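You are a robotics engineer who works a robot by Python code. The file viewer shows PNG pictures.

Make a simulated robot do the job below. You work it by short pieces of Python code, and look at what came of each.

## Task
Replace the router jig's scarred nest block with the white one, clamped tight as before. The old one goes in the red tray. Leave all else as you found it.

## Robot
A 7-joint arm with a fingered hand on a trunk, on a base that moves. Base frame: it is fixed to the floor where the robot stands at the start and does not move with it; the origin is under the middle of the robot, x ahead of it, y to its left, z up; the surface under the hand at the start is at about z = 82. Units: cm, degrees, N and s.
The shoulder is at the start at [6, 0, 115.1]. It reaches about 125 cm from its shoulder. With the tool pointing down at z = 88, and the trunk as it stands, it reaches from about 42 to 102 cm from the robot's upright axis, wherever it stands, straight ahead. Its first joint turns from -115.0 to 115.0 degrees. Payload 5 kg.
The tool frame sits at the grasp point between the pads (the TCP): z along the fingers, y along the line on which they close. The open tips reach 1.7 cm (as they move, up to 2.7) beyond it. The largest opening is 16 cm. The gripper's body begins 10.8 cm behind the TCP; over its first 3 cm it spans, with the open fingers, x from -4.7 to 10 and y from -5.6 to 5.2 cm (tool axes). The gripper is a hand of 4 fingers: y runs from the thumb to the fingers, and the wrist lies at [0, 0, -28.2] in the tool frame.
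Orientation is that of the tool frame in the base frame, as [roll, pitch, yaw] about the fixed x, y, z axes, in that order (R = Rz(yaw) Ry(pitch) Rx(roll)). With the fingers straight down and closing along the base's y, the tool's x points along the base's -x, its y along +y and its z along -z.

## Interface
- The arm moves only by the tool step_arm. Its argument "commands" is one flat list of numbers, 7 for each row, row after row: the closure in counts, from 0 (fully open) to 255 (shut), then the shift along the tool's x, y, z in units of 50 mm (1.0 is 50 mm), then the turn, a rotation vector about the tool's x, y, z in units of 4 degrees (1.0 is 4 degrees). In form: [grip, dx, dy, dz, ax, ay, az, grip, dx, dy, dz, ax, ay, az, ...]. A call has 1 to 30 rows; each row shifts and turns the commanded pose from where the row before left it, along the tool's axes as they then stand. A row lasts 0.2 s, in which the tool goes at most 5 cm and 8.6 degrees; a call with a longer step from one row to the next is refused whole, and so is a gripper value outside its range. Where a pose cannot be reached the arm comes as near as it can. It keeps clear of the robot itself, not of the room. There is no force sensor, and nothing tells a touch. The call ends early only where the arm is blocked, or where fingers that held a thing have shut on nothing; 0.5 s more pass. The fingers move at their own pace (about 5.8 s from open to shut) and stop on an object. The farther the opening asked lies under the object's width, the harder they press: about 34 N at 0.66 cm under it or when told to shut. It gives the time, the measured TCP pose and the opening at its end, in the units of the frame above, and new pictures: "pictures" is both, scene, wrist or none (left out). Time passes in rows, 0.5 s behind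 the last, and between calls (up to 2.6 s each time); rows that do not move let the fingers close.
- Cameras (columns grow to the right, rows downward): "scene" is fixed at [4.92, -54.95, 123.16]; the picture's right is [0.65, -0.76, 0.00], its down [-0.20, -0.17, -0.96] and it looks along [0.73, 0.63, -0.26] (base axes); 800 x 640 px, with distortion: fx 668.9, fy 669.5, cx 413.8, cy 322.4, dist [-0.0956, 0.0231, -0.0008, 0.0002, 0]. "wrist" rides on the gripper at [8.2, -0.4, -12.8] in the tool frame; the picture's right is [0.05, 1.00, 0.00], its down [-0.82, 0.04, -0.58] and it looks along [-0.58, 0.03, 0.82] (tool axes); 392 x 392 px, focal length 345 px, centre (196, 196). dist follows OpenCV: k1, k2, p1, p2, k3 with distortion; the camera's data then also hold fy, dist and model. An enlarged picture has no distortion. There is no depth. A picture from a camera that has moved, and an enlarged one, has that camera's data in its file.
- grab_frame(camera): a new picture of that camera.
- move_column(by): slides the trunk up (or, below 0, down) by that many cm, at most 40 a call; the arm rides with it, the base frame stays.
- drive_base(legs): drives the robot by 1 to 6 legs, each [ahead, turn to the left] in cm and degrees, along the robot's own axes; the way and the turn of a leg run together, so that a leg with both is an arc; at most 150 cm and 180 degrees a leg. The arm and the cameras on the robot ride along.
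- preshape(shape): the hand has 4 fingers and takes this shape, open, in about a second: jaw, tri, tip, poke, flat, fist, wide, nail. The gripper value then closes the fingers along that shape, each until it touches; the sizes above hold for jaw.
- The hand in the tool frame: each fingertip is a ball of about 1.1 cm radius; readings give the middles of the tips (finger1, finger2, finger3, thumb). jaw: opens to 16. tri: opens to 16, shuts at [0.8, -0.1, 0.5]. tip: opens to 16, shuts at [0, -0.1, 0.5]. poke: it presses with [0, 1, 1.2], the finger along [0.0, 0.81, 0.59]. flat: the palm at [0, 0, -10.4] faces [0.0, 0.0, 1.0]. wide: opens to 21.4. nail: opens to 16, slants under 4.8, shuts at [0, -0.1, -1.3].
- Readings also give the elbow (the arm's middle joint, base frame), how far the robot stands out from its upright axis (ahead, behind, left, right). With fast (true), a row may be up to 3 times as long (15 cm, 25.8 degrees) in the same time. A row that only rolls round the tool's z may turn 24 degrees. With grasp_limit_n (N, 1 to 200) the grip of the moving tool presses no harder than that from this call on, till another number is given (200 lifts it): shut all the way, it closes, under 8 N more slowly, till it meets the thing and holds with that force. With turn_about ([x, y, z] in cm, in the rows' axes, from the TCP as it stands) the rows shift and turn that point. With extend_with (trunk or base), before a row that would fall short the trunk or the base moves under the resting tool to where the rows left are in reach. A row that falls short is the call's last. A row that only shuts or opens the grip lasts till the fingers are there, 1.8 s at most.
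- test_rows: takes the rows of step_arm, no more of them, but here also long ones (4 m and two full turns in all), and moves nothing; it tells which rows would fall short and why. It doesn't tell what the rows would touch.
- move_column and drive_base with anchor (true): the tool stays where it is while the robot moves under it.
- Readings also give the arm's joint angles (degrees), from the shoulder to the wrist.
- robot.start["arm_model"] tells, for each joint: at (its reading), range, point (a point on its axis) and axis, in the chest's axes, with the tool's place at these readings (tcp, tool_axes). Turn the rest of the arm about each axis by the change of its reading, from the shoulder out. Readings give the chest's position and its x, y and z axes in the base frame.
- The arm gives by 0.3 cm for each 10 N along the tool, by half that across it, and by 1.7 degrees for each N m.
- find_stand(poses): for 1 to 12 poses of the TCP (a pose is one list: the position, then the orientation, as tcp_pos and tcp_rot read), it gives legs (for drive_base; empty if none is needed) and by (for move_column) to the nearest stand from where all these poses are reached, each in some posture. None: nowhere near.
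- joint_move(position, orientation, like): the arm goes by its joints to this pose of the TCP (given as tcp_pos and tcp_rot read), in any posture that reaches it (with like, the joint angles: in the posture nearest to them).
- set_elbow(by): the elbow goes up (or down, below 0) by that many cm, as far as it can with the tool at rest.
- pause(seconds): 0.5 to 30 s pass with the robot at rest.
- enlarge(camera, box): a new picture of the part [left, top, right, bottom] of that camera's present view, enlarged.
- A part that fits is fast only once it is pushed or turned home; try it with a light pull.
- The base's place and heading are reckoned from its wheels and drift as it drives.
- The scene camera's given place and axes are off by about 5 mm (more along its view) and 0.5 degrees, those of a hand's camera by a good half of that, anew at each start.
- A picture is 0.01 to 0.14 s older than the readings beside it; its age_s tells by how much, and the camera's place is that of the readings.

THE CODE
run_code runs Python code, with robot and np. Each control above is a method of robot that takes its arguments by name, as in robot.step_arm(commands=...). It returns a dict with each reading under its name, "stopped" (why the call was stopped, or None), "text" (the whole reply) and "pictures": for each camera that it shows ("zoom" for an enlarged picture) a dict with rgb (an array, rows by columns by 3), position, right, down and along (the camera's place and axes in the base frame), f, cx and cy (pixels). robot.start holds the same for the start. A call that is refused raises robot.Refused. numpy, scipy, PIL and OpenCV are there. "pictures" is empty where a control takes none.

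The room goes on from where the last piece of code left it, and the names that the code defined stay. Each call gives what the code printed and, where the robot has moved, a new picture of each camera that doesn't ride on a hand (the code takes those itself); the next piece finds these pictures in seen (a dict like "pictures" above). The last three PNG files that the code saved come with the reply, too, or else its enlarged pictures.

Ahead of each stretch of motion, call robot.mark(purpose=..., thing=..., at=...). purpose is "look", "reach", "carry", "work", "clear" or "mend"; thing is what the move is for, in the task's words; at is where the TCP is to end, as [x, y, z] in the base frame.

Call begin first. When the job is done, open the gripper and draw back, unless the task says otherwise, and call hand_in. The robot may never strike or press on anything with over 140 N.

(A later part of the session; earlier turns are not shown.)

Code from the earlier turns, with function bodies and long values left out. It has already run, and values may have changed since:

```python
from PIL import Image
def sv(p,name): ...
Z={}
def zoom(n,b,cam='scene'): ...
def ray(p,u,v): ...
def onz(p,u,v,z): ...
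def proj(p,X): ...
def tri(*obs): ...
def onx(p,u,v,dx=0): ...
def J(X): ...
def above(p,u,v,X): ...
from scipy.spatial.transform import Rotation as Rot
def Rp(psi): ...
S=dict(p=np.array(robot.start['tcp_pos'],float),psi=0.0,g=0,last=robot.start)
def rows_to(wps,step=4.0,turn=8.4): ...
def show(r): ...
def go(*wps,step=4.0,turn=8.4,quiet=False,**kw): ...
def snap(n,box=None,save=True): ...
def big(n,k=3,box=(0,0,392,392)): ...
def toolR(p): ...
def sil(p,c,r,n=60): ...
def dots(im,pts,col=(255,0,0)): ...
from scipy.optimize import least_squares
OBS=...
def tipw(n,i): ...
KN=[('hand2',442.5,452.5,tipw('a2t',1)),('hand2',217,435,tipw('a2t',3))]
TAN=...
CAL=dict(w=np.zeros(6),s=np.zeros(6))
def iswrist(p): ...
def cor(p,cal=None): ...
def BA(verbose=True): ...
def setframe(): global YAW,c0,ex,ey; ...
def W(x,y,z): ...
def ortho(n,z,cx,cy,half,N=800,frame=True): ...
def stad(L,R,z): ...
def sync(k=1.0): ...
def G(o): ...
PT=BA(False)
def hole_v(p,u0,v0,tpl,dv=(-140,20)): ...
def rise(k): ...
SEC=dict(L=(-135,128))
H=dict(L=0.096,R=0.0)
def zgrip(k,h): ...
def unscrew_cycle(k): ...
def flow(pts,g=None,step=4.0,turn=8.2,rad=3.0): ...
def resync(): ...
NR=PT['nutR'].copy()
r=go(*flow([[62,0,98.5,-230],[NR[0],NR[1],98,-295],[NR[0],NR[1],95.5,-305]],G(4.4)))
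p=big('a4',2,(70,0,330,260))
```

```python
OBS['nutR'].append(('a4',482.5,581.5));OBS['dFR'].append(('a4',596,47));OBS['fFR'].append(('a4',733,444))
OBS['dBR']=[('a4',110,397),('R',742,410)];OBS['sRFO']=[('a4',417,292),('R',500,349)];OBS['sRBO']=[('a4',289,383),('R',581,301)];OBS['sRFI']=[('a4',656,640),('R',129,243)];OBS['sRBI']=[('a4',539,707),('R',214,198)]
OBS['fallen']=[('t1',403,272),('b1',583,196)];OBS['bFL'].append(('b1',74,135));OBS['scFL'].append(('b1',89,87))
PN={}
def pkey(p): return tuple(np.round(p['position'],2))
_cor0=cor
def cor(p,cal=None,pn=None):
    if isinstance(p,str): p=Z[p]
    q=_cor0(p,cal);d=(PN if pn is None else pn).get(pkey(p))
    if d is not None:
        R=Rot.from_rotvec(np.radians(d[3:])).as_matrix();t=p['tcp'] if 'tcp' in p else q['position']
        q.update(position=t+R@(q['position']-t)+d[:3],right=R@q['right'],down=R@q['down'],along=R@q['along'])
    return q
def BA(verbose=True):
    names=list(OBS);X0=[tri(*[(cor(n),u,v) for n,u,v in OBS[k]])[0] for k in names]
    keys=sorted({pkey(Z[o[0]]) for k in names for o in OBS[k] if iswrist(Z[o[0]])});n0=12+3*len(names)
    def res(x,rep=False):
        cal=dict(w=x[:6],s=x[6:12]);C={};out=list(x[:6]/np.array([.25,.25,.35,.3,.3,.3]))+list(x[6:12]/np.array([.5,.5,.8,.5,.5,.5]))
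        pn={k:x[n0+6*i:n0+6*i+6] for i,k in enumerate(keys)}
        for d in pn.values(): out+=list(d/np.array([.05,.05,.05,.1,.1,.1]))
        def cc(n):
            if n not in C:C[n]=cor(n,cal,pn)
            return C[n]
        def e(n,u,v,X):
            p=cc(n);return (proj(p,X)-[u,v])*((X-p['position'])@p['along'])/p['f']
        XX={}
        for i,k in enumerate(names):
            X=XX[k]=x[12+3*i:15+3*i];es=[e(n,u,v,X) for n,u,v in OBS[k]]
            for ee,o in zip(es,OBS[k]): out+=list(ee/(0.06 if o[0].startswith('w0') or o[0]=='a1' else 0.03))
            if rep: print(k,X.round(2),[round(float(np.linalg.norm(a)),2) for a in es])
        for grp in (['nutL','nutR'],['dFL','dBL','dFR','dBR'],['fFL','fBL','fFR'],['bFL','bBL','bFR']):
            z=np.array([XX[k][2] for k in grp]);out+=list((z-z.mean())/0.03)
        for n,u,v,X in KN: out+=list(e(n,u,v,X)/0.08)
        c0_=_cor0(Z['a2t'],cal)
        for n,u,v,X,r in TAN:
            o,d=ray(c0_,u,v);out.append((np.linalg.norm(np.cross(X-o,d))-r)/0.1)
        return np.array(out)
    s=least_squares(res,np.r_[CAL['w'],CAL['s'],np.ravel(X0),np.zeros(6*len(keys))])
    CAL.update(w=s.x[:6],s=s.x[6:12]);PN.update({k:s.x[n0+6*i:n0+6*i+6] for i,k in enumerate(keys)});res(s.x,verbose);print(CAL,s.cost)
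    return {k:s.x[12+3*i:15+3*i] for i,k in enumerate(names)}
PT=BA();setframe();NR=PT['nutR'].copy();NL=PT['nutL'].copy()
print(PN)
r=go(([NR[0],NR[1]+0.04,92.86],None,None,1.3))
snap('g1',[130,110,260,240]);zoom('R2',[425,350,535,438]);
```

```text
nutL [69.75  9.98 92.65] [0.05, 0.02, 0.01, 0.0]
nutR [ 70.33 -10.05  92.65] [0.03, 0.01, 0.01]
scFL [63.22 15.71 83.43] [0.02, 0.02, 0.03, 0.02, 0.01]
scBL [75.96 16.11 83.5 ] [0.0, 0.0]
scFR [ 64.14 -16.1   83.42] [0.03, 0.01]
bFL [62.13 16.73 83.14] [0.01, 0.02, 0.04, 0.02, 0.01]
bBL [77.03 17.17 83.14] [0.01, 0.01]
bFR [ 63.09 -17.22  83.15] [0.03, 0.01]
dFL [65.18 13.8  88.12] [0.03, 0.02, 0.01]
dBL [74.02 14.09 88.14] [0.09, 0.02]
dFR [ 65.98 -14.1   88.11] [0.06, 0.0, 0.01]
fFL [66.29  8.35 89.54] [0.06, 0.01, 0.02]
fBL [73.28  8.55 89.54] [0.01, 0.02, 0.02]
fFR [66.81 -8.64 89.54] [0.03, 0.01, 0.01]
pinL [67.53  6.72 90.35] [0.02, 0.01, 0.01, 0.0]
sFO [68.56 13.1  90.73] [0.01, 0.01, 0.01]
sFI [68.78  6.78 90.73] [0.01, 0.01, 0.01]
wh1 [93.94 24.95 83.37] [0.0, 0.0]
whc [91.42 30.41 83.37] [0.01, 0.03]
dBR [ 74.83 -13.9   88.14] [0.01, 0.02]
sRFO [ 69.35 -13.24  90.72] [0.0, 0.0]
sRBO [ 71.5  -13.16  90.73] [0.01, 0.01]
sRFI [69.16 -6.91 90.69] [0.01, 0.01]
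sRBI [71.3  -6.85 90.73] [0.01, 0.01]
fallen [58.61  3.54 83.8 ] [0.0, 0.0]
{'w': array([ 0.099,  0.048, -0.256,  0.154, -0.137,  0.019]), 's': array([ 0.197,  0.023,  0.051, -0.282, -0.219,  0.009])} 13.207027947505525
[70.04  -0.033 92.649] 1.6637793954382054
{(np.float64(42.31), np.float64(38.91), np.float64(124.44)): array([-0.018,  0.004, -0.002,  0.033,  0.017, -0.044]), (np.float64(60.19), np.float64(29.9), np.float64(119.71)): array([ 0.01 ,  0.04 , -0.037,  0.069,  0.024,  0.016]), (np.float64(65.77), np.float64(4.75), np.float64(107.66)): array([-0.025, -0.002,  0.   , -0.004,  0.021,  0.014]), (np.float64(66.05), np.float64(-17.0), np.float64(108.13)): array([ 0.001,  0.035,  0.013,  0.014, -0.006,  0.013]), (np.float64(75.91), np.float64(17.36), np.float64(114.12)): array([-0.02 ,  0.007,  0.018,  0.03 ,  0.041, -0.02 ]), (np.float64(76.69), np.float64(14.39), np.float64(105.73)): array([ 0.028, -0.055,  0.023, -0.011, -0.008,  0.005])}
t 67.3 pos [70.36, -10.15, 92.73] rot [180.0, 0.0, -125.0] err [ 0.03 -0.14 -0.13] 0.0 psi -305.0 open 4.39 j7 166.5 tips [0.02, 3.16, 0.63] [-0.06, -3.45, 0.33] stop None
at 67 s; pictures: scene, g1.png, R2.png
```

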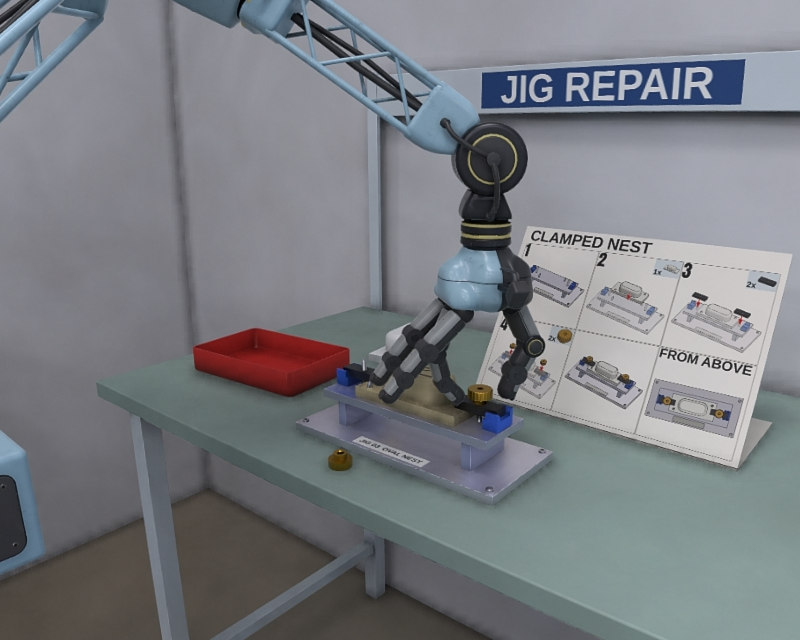

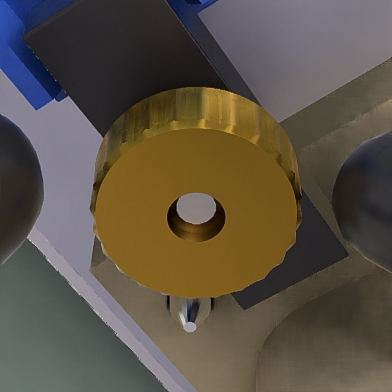

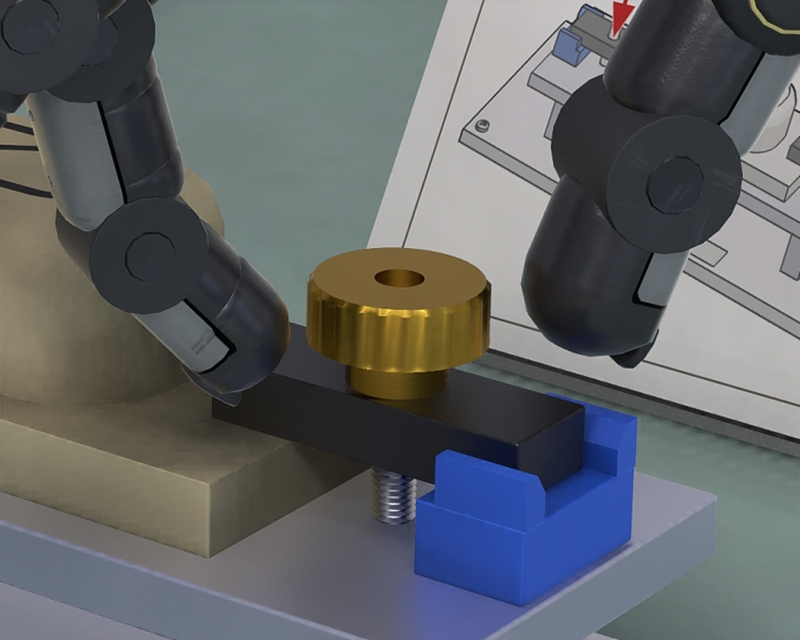

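```python
S['p']=S['p']+np.array([0,-0.13,-0.13])
SEC['R']=(-305,-43)
def zgrip(k,h): return PT['nut'+k][2]+max(0.12,h-0.12)
robot.mark(purpose='work',thing='right thumb nut: unscrew',at=[NR[0],NR[1],92.8])
r=go(([NR[0],NR[1],92.78],None,None),(None,None,G(2.45)),(None,-281,None,None,12),(None,-43,None,None,23.9),(None,None,G(3.8)),([NR[0],NR[1],93.15],None,None),(None,-305,None,None,23.9),([NR[0],NR[1],92.78],None,None),grasp_limit_n=200)
m=rise('R');print(m);H['R']=m[0]
```

```text
t 75.3 pos [70.37, -10.11, 92.78] rot [180.0, 0.3, -124.9] err [ 0.04 -0.06  0.  ] 0.1 psi -305 open 3.76 j7 166.7 tips [-0.06, 2.88, 0.6] [0.02, -3.09, 0.36] stop None
(0.09, 0, 0.97)
at 75 s; pictures: scene, mR.png
```

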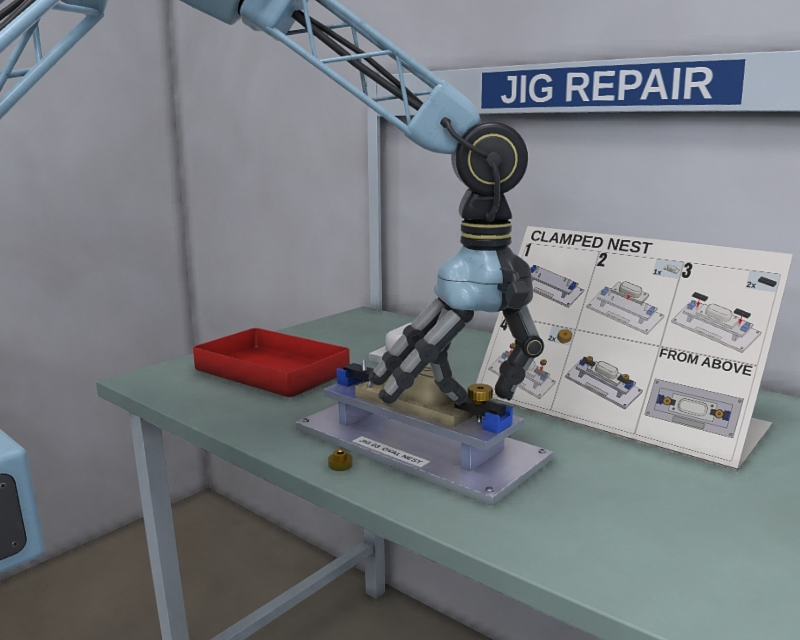

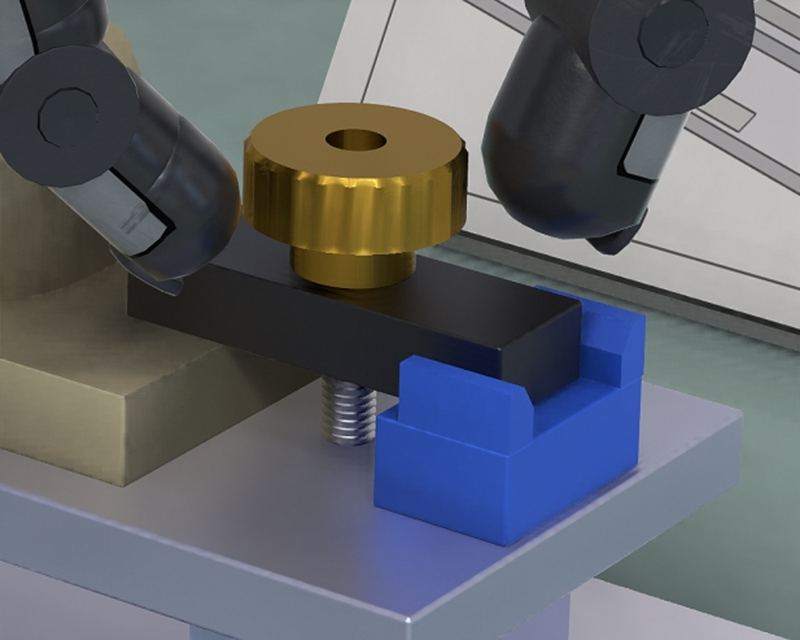

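```python
def unscrew_cycle(k,**kw):
    N=PT['nut'+k];a,b=SEC[k];h=H[k]+0.125*(b-S['psi'])/360;z=zgrip(k,h)
    w=[(None,None,G(2.45)),(None,b,None,None,23.95),(None,None,G(3.8))]
    if z<N[2]+0.45: w+=[([N[0],N[1],N[2]+0.5],None,None)]
    w+=[(None,a,None,None,23.95),([N[0],N[1],z],None,None)]
    r=go(*w,quiet=True,**kw);m=rise(k)
    print(r['t'],'expected',round(h,3),'measured',m,r['tcp_pos'],r['opening'],r['joint angles'][6])
    ok=m[2]>0.8 and abs(m[0]-h)<0.02 and abs(m[1])<2
    if m[2]>0.8:H[k]=m[0]
    return ok
for i in range(4):
    if not unscrew_cycle('R',grasp_limit_n=20): break
snap('g1',[130,110,260,240]);
```

```text
82.9 expected 0.181 measured (0.18, 0, 0.93) [70.34, -10.04, 92.7] 3.9 166.7
90.6 expected 0.271 measured (0.271, 0, 0.91) [70.3, -9.98, 92.7] 3.83 166.9
98.3 expected 0.362 measured (0.362, 1, 0.91) [70.32, -10.02, 92.91] 3.8 166.7
105.9 expected 0.453 measured (0.453, 1, 0.89) [70.29, -10.05, 92.96] 3.96 166.8
at 106 s; pictures: scene, mR.png, g1.png
```

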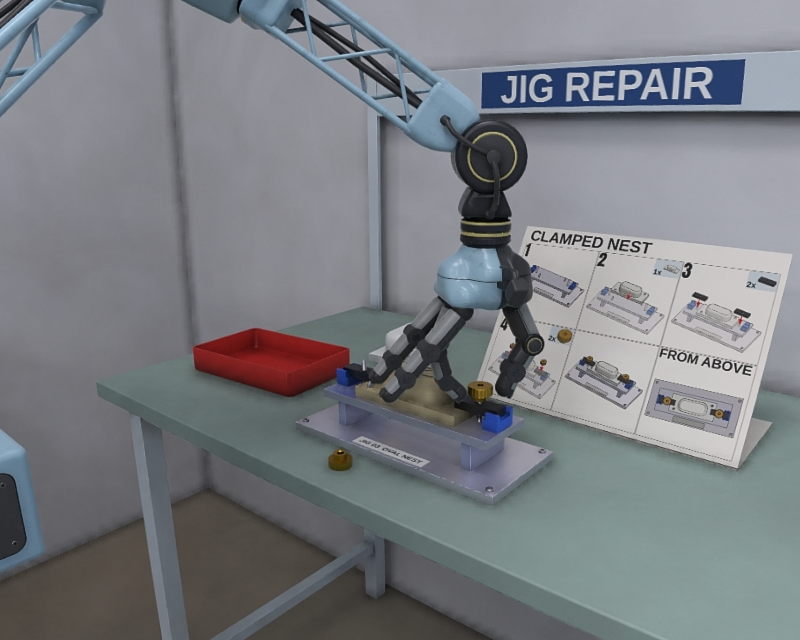

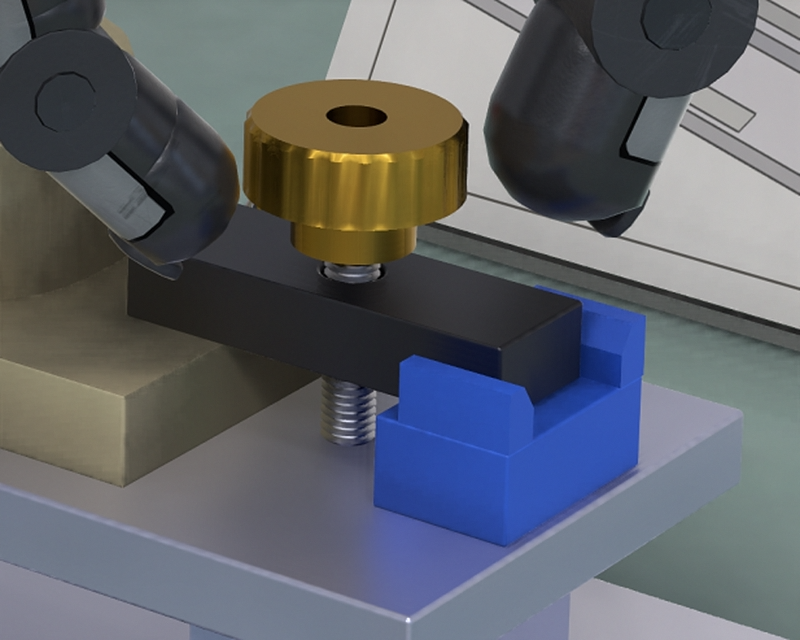

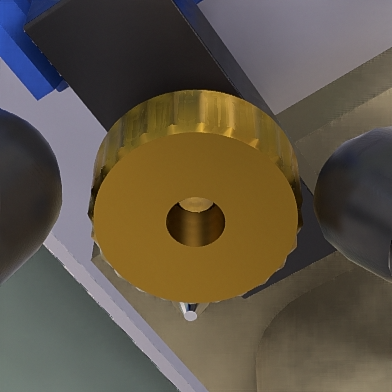

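```python
r=go((None,None,G(2.45)),(None,-50,None,None,23.95),(S['p']+[0,0,0.4],-43,None),grasp_limit_n=20)
print(rise('R'));snap('h1',[130,110,260,240]);
```

```text
t 109.9 pos [70.23, -10.0, 93.22] rot [179.8, -0.1, 137.1] err [-0.1   0.05 -0.16] 0.1 psi -43 open 3.0 j7 -51.3 tips [0.05, 2.26, 0.46] [0.08, -2.5, 0.3] stop None
(-0.169, 9, 0.4)
at 110 s; pictures: scene, mR.png, h1.png
```

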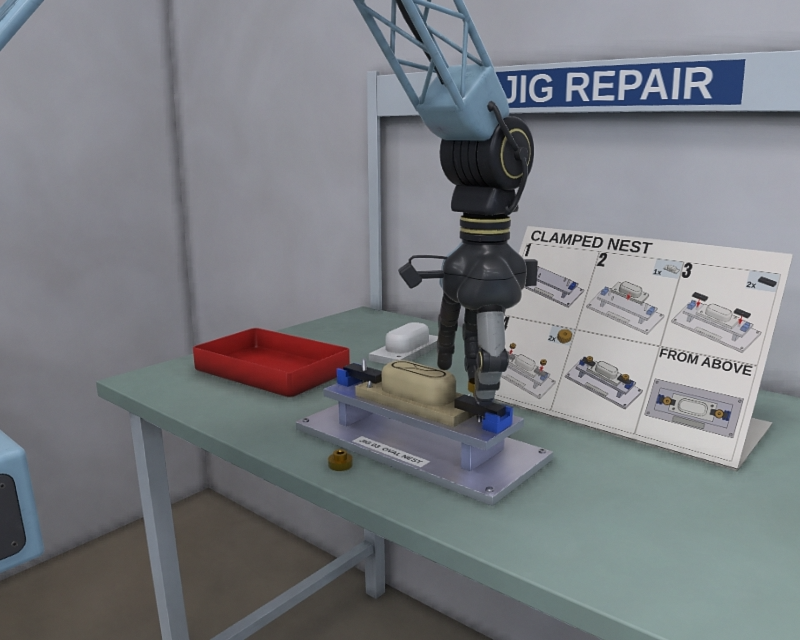

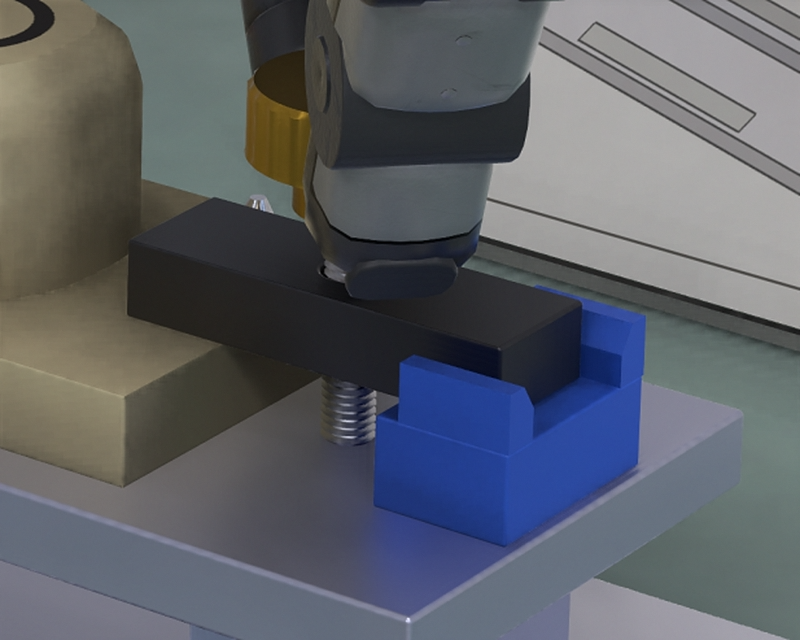

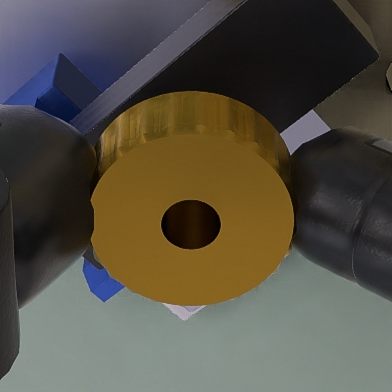

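```python
def side(*names,out='cmp.png'):
    Image.fromarray(np.hstack([np.array(Z[n]['rgb'],np.uint8) for n in names])).save(out)
GB=[130,110,260,240]
robot.mark(purpose='carry',thing='right thumb nut to the table',at=[70,-23,83.7])
r=go((S['p']+[0,0,0.75],-50,None,0.3))
snap('h2',GB,False)
r=robot.pause(seconds=1.0);S['last']=r;print(r['fingertips'],r['opening'])
snap('h3',GB,False);side('h1','h2','h3');zoom('R2',[425,350,535,438]);
```

```text
t 110.8 pos [70.32, -10.03, 94.11] rot [179.6, 0.0, 130.0] err [-0.01  0.02 -0.02] 0.0 psi -50 open 3.0 j7 -45.7 tips [0.05, 2.26, 0.46] [0.08, -2.5, 0.3] stop None
[[2.98, 9.46, 0.47], [0.05, 2.26, 0.46], [-2.98, 9.43, 0.55], [0.08, -2.5, 0.3]] 3.0
at 112 s; pictures: scene, cmp.png, R2.png
```

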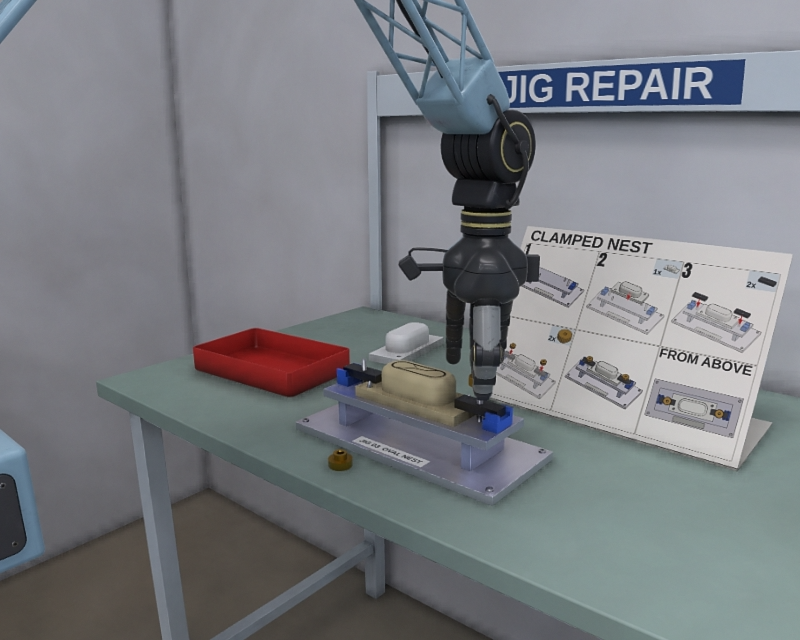

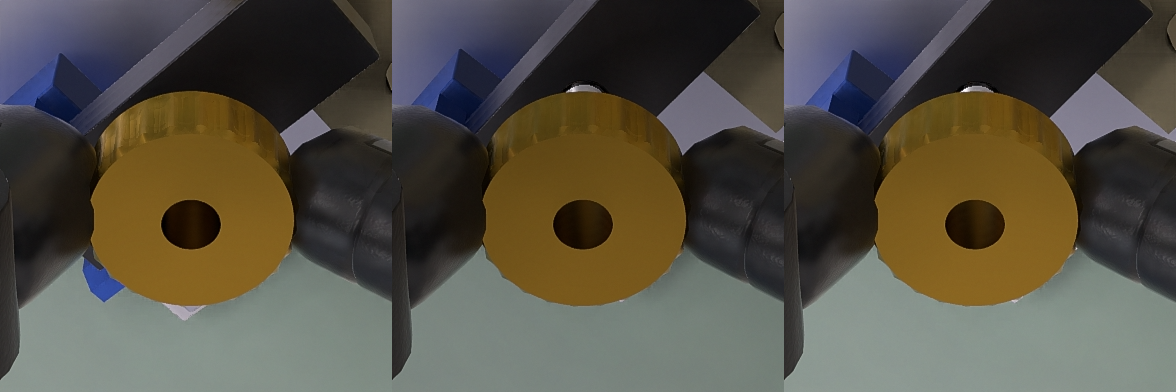

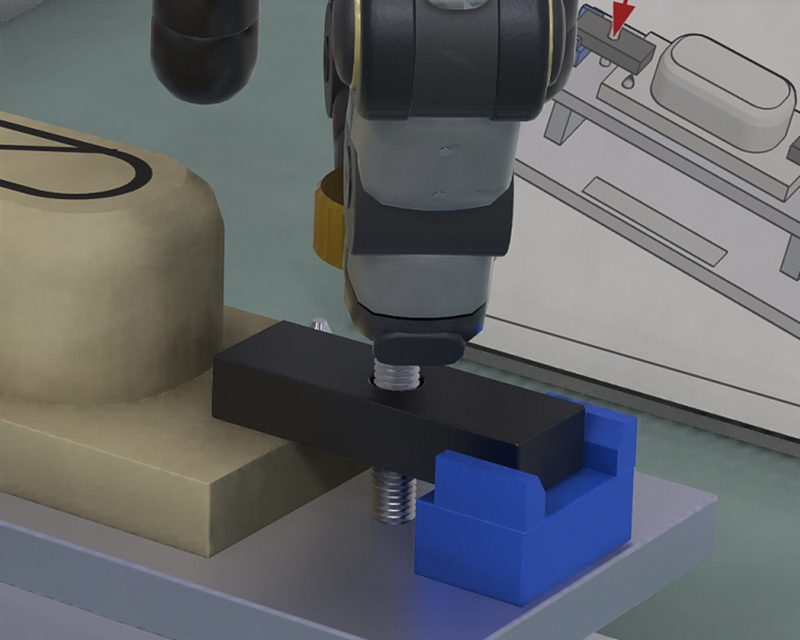

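```python
robot.mark(purpose='carry',thing='right thumb nut to the table',at=[62,-24,83.8])
p=S['p'].copy()
r=go(*flow([[p[0],p[1],95.6,-52],[62,-24,95.6,-85],[62,-24,85,-88.3]],step=2.5),([62,-24,83.85],None,None,0.6))
print(r['fingertips'])
def zat(n,X,h=55):
    q=proj(cor('all'),X);x=(q-[413.8,322.4])/669;q=np.array([413.8,322.4])+669*x*(1-0.0956*(x@x))*669/Z['all']['f']
    return zoom(n,[int(q[0]-h),int(q[1]-h*.8),int(q[0]+h),int(q[1]+h*.8)])
zat('t2',[62,-24,84]);snap('h4',GB,False);side('h3','h4')
```

```text
t 114.7 pos [61.95, -23.95, 83.72] rot [-179.9, -0.2, 91.9] err [-0.05  0.05 -0.13] 0.2 psi -88.3 open 3.0 j7 -29.3 tips [0.05, 2.26, 0.46] [0.08, -2.5, 0.3] stop None
[[2.98, 9.46, 0.47], [0.05, 2.26, 0.46], [-2.98, 9.43, 0.55], [0.08, -2.5, 0.3]]
at 115 s; pictures: scene, t2.png, cmp.png
```

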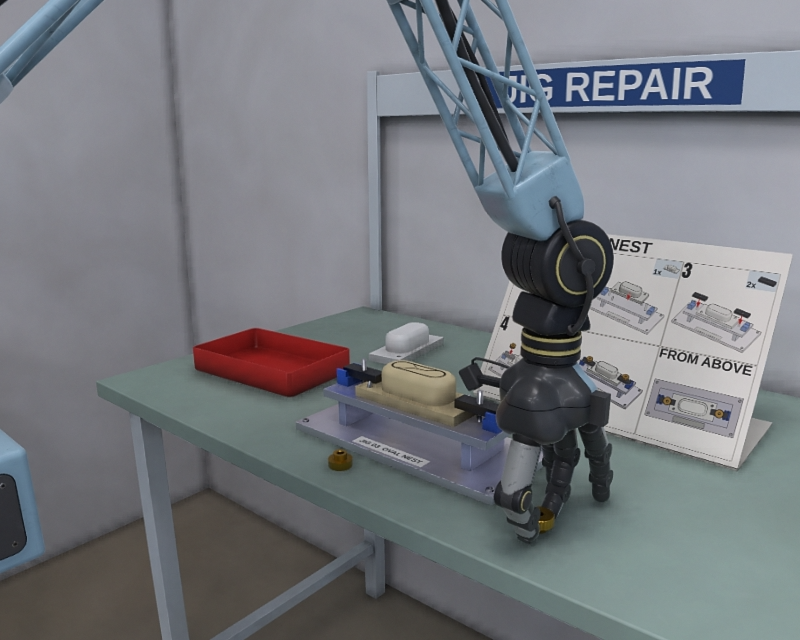

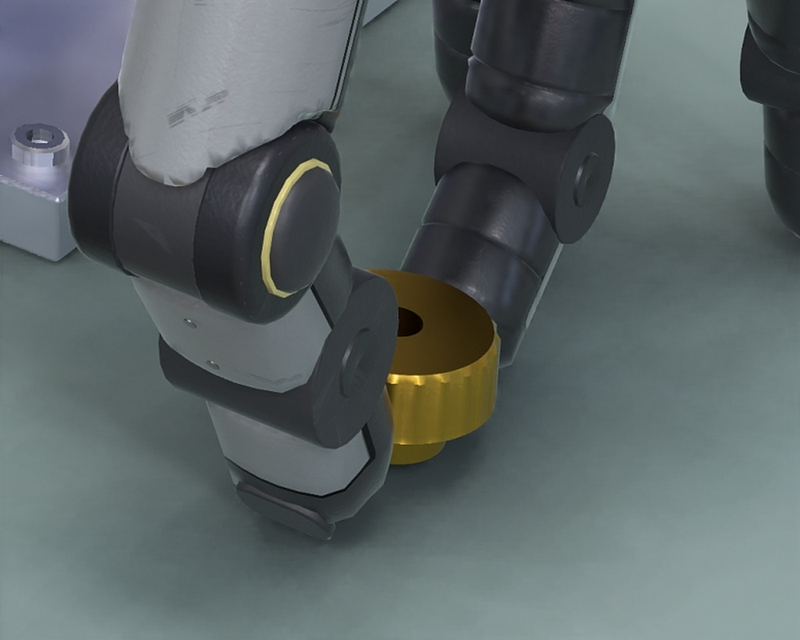

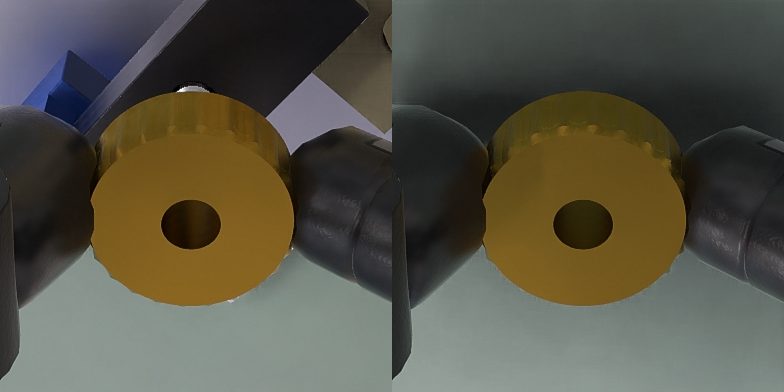

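```python
robot.mark(purpose='clear',thing='right thumb nut',at=[62,-24,90])
r=go(([62,-24,83.77],None,None),(None,None,G(4.2)),*flow(([62,-24,83.77,-88.3],[62,-24,92,-88.3],[65,-19,96,-88.3])))
robot.mark(purpose='reach',thing='right clamp strap',at=[NR[0],NR[1],90])
r=robot.preshape(shape='nail');S['g']=0;print(r['fingertips'])
r=go(*flow([[NR[0],NR[1],98,-88.3],[NR[0],NR[1],95,-88.3]],G(3.3),step=1.0),(None,None,None),(None,None,None),(None,None,None),(None,None,None),(None,None,None),(None,None,None),(None,None,None),(None,None,None))
print(r['fingertips'])
zat('t2',[62,-24,84]);zat('n1',[NR[0],NR[1],94],70);big('a5',2,(70,20,330,280));
```

```text
t 117.1 pos [64.9, -19.06, 95.98] rot [-179.9, -0.1, 91.7] err [-0.1  -0.06 -0.02] 0.0 psi -88.3 open 4.33 j7 -23.4 tips [0.06, 3.25, 0.54] [0.04, -3.43, 0.43] stop None
[[2.97, 12.26, -1.29], [0.0, 9.09, 0.74], [-3.05, 12.4, -1.52], [-0.01, -8.86, 0.67]]
t 122.3 pos [70.33, -10.02, 95.01] rot [-179.9, -0.1, 91.9] err [-0.    0.03  0.01] 0.2 psi -88.3 open 3.38 j7 -14.2 tips [0.09, 2.68, -1.17] [0.03, -2.96, -1.42] stop None
[[2.92, 12.52, -1.51], [0.09, 2.68, -1.17], [-3.07, 12.51, -1.48], [0.03, -2.96, -1.42]]
at 122 s; pictures: scene, t2.png, n1.png, a5.png
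```

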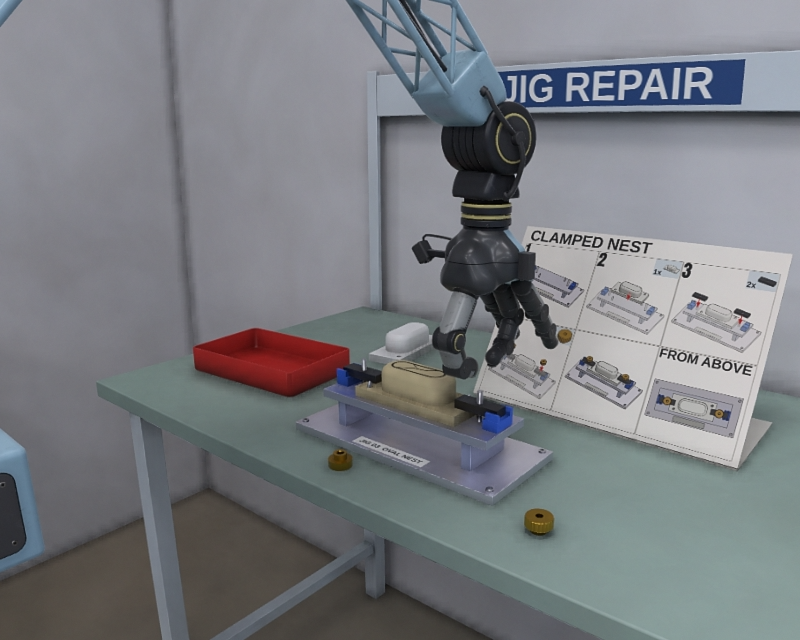

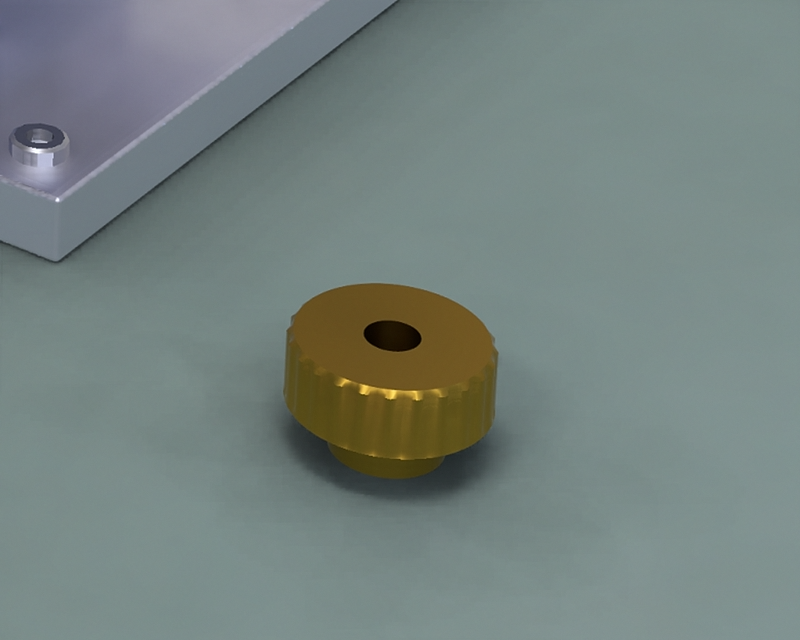

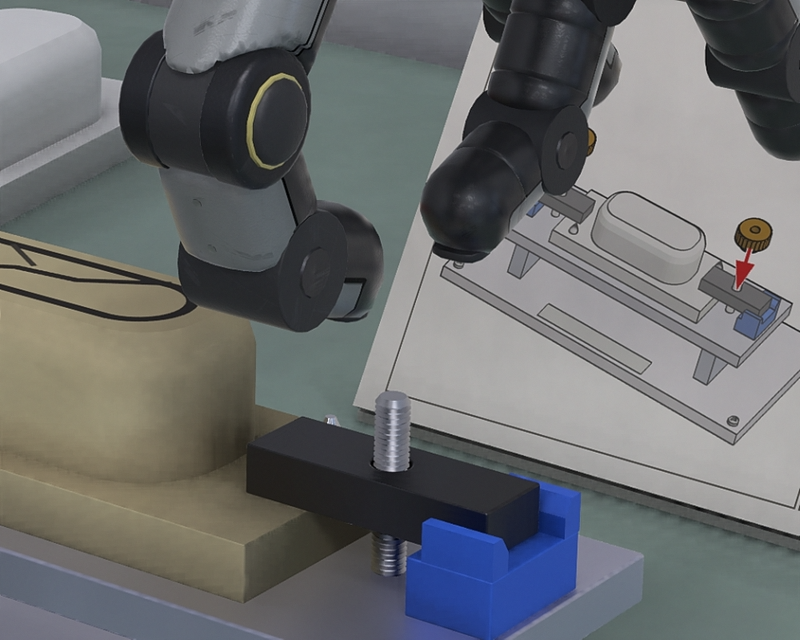

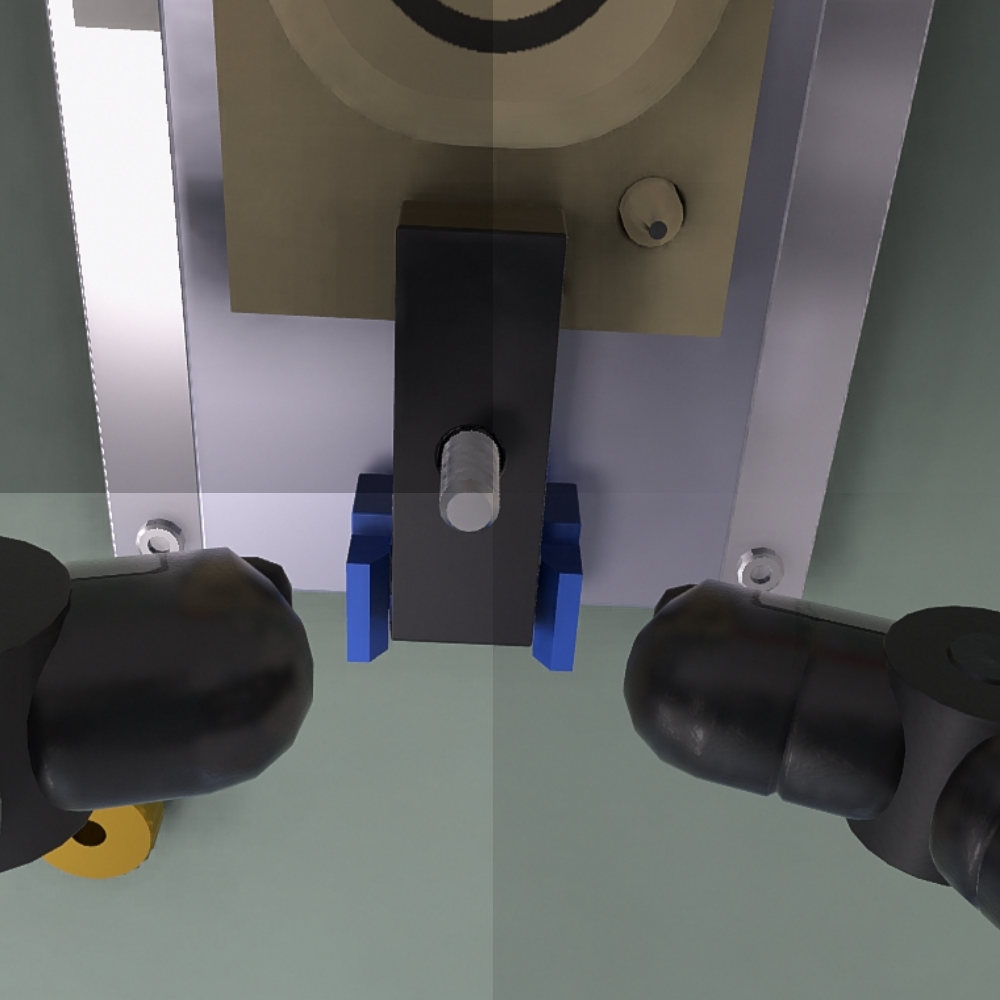

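```python
def intool(p,u,v,z):
    p=Z[p] if isinstance(p,str) else p
    o,d=ray(_cor0(p),u,v);R=toolR(p);o=R.T@(o-p['tcp']);d=R.T@d;return o+d*(z-o[2])/d[2]
for z in (0,-0.15):
    print(z,[intool('a5',u,v,z).round(2) for u,v in [(275,561),(289,577),(292,600),(692,585),(667,591),(655,612)]])
print(intool('a5',314,675,-1.4),intool('a5',624,680,-1.17))
OBS['sRFI'].append(('a5',397,226));OBS['sRBI'].append(('a5',566,234));OBS['sRFO'].append(('a5',392,640));OBS['sRBO'].append(('a5',532,645));OBS['fFR'].append(('a5',231,312));OBS['scFR'].append(('a5',160,544))
OBS['pinR']=[('a5',657.5,230),('a4',475,730.5),('n1',331,417)];OBS['studR']=[('a5',468,511),('n1',393,395)];OBS['fBR']=[('a5',721,336),('a4',360,666)]
PT=BA(False);setframe();NR=PT['nutR'].copy();NL=PT['nutL'].copy()
for k in ['nutL','nutR','studR','pinL','pinR','fFR','fBR','fFL','fBL','sRFI','sRBI','sRFO','sRBO','fallen']: print(k,PT[k].round(2),J(PT[k]))
print('strap hole',J(onz(cor('a5'),435,459,90.72)),J(onz(cor('a5'),505,460,90.72)),'block hole',J(onz(cor('a5'),617,212,89.54)),J(onz(cor('a5'),686,214,89.54)))
print('cheeks',[J(onz(cor('a5'),u,v,90.43)) for u,v in [(347,563),(369,564),(559,573),(582,574)]],[J(onz(cor('a5'),u,v,89.54)) for u,v in [(353,513),(580,523)]])
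print('nutR on table',onz(cor('t2'),392,336,83.85),tri((cor('t2'),392,336),(cor('a5'),89,833)))
```

```text
0 [array([ 0.66, -2.24,  0.  ]), array([ 0.46, -2.09,  0.  ]), array([ 0.15, -2.07,  0.  ]), array([ 0.58,  2.5 , -0.  ]), array([0.49, 2.22, 0.  ]), array([0.2 , 2.12, 0.  ])]
-0.15 [array([ 0.75, -2.22, -0.15]), array([ 0.55, -2.07, -0.15]), array([ 0.25, -2.04, -0.15]), array([ 0.67,  2.47, -0.15]), array([ 0.58,  2.2 , -0.15]), array([ 0.29,  2.09, -0.15])]
[ 0.102 -1.665 -1.4  ] [ 0.039  1.68  -1.17 ]
{'w': array([ 0.119,  0.052, -0.224,  0.15 , -0.177,  0.03 ]), 's': array([ 0.103, -0.014,  0.113, -0.306, -0.168,  0.023])} 14.887365526171898
[70.025 -0.027 92.656] 1.641317610756582
nutL [69.74  9.98 92.66] [-0.   10.01 92.66]
nutR [ 70.31 -10.03  92.65] [  0.   -10.01  92.65]
studR [ 70.3  -10.02  92.38] [ -0.01 -10.    92.38]
pinL [67.52  6.72 90.36] [-2.31  6.82 90.36]
pinR [72.52 -6.77 90.35] [ 2.3  -6.81 90.35]
fFR [66.79 -8.62 89.56] [-3.48 -8.5  89.56]
fBR [73.77 -8.41 89.53] [ 3.5  -8.49 89.53]
fFL [66.28  8.35 89.55] [-3.5   8.48 89.55]
fBL [73.26  8.55 89.56] [ 3.48  8.48 89.56]
sRFI [69.14 -6.9  90.7 ] [-1.08 -6.84 90.7 ]
sRBI [71.3  -6.82 90.72] [ 1.08 -6.82 90.72]
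sRFO [ 69.32 -13.23  90.74] [ -1.08 -13.17  90.74]
sRBO [ 71.49 -13.14  90.74] [  1.09 -13.15  90.74]
fallen [58.6   3.55 83.82] [-11.32   3.9   83.82]
strap hole [ -0.51 -10.07  90.72] [  0.49 -10.03  90.72] block hole [ 1.83 -6.83 89.54] [ 2.77 -6.81 89.54]
cheeks [array([ -1.8 , -12.02,  90.43]), array([ -1.46, -12.02,  90.43]), array([  1.44, -12.02,  90.43]), array([  1.79, -12.02,  90.43])] [array([ -1.78, -11.63,  89.54]), array([  1.78, -11.62,  89.54])]
nutR on table [ 61.991 -24.018  83.85 ] (array([ 62.  , -24.02,  83.85]), [0.01, 0.01])
at 122 s; pictures: none, as the robot has not moved
```

```python
PS=YAW-90
r=go(([NR[0],NR[1],90.4],PS,None,2.4),([NR[0],NR[1],89.38],None,None,0.6),(None,None,255),grasp_limit_n=10)
print(r['fingertips'])
SB=[86,86,306,306]
snap('s1',SB,False)
robot.mark(purpose='carry',thing='right clamp strap to the table',at=[73,-24.5,81.95])
r=go(([NR[0],NR[1],91.2],None,None,0.6))
snap('s2',SB,False);side('s1','s2');zat('n1',[NR[0],NR[1],92],60);
```

```text
t 125.1 pos [70.32, -9.92, 89.31] rot [-179.9, -0.2, 91.9] err [ 0.01  0.11 -0.07] 0.3 psi -88.4 open 1.64 j7 -14.5 tips [-0.01, 1.86, -1.23] [-0.04, -2.13, -1.31] stop None
[[3.0, 11.26, -0.52], [-0.01, 1.86, -1.23], [-3.07, 11.16, -0.48], [-0.04, -2.13, -1.31]]
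t 126.2 pos [70.25, -10.0, 91.11] rot [-179.9, -0.1, 91.9] err [-0.06  0.03 -0.09] 0.3 psi -88.4 open 1.58 j7 -14.4 tips [-0.01, 1.86, -1.23] [-0.04, -2.13, -1.31] stop None
at 126 s; pictures: scene, cmp.png, n1.png
```

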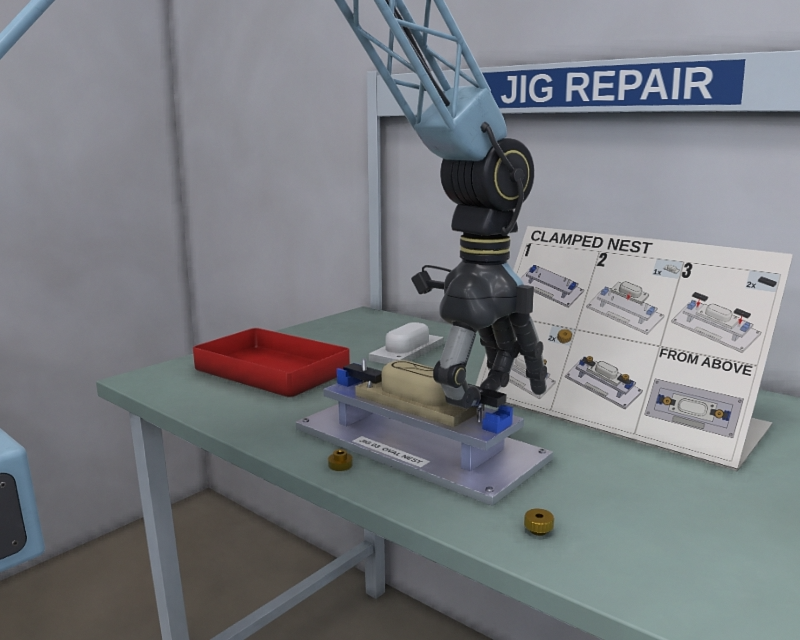

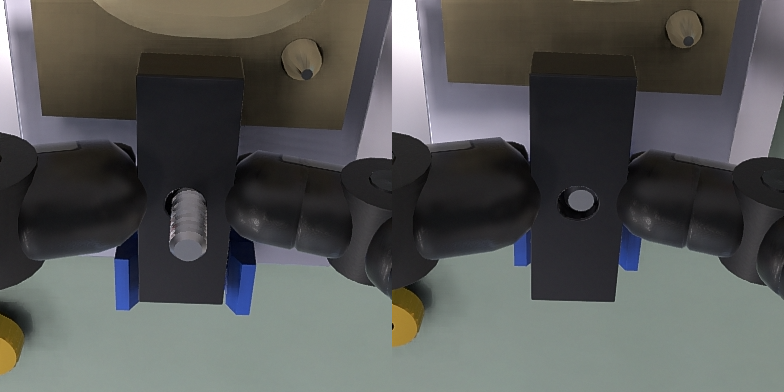

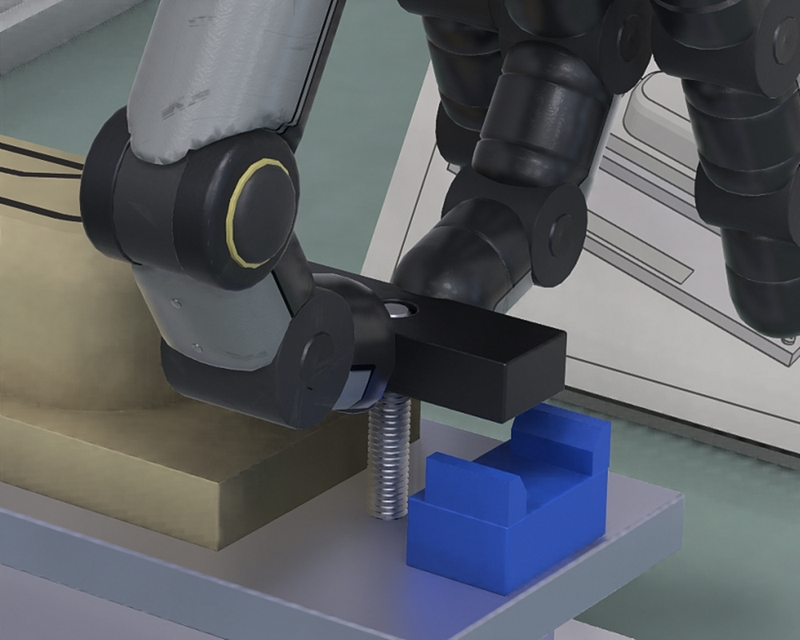

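```python
print(S['last']['text'])
zat('n2',[NR[0]+4,NR[1],94],90)
print('edge',[onz(cor('b1'),u,v,81.9).round(2) for u,v in [(2,451),(995,282)]])
for n in ('s1','s2'): print([intool(n,u,v,-1.35).round(2) for u,v in ([(137,74),(243,79),(223,305),(139,302)] if n=='s1' else [(138,73),(244,77),(223,301),(139,299),(186,203)])])
```

```text
t: 126.2
tcp_pos: [70.25, -10.0, 91.11]
tcp_rot: [-179.9, -0.1, 91.9]
opening: 1.58
shape: nail
fingertips: [[3.01, 9.44, 0.63], [-0.01, 1.86, -1.23], [-3.11, 9.74, 0.4], [-0.04, -2.13, -1.31]]
joint angles: [5.4, 36.6, -4.5, 105.2, 4.5, 38.5, -14.4]
elbow: [38.94, -3.55, 152.92]
joints allow a turn about the tool's z of: [230.0, -210.0]
trunk travel left (down, up): [-50.6, 48.4]
robot x, y, heading: [0.05, -0.12, 0.0]
stands out: [81.6, 31.0, 35.0, 35.0]
chest position: [-0.01, 0.1, 115.17]
chest axes: [[1.0, 0.0, 0.0], [0.0, 1.0, -0.0001], [0.0, 0.0001, 1.0]]
edge [array([52.52, 24.33, 81.9 ]), array([53.44, -8.77, 81.9 ])]
[array([ 2.85, -1.17, -1.35]), array([ 2.85,  1.01, -1.35]), array([-3.66,  1.07, -1.35]), array([-3.66, -1.17, -1.35])]
[array([ 2.95, -1.12, -1.35]), array([ 2.96,  1.03, -1.35]), array([-3.35,  1.07, -1.35]), array([-3.39, -1.13, -1.35]), array([-0.24, -0.02, -1.35])]
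at 126 s; pictures: n2.png
```

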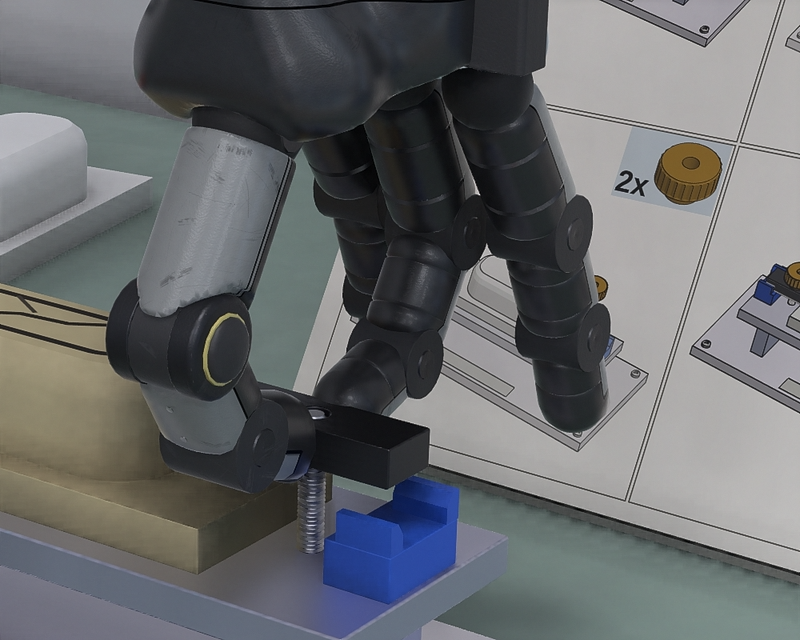

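```python
def test(*wps,**kw):
    rows,p,psi,g=rows_to(wps,**kw);print(len(rows));r=robot.test_rows(commands=[float(x) for row in rows[:30] for x in row]);print(r['text'])
path=[([NR[0],NR[1],93],None,None,0.9),*flow(([NR[0],NR[1],93,PS],[NR[0],NR[1],96.5,PS+8],[59.5,-31,96.5,55],[59.5,-31,83.2,PS+180]),step=2.5,turn=8.3)]
test(*path)
robot.mark(purpose='carry',thing='right clamp strap to the table',at=[59.5,-31,81.95])
```

```text
25
every row is in reach
fingertips at the last pose, as now bent (base frame): [[50.0, -34.2, 82.7], [57.6, -31.0, 84.4], [49.6, -28.2, 82.8], [61.6, -30.9, 84.6]]
at 126 s; pictures: scene
```

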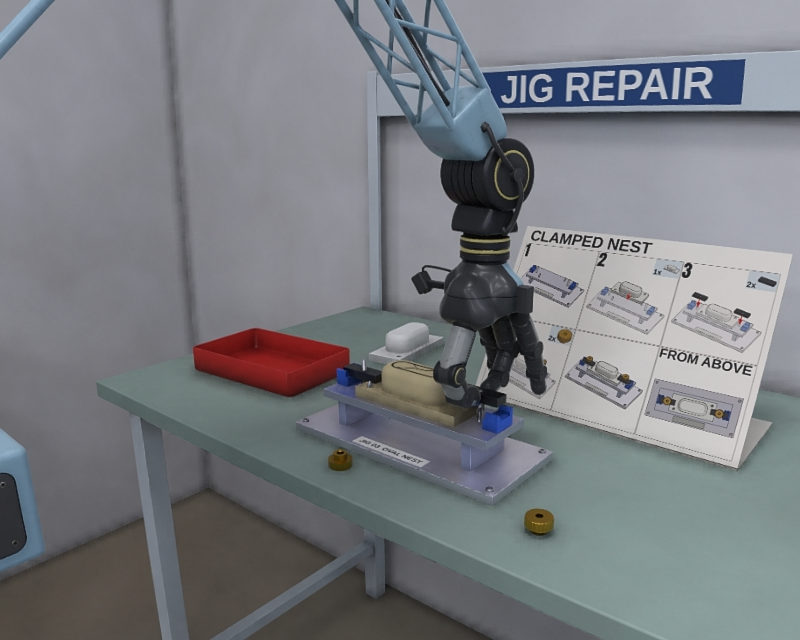

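```python
r=go(*path)
snap('s3',SB,False);side('s2','s3');zat('n1',[59.5,-31,84],60);
```

```text
t 131.8 pos [59.39, -30.83, 83.05] rot [-179.8, 0.1, -88.7] err [-0.11  0.17 -0.15] -0.3 psi 91.6 open 1.58 j7 -168.6 tips [-0.01, 1.86, -1.23] [-0.04, -2.13, -1.31] stop None
at 132 s; pictures: scene, cmp.png, n1.png
```

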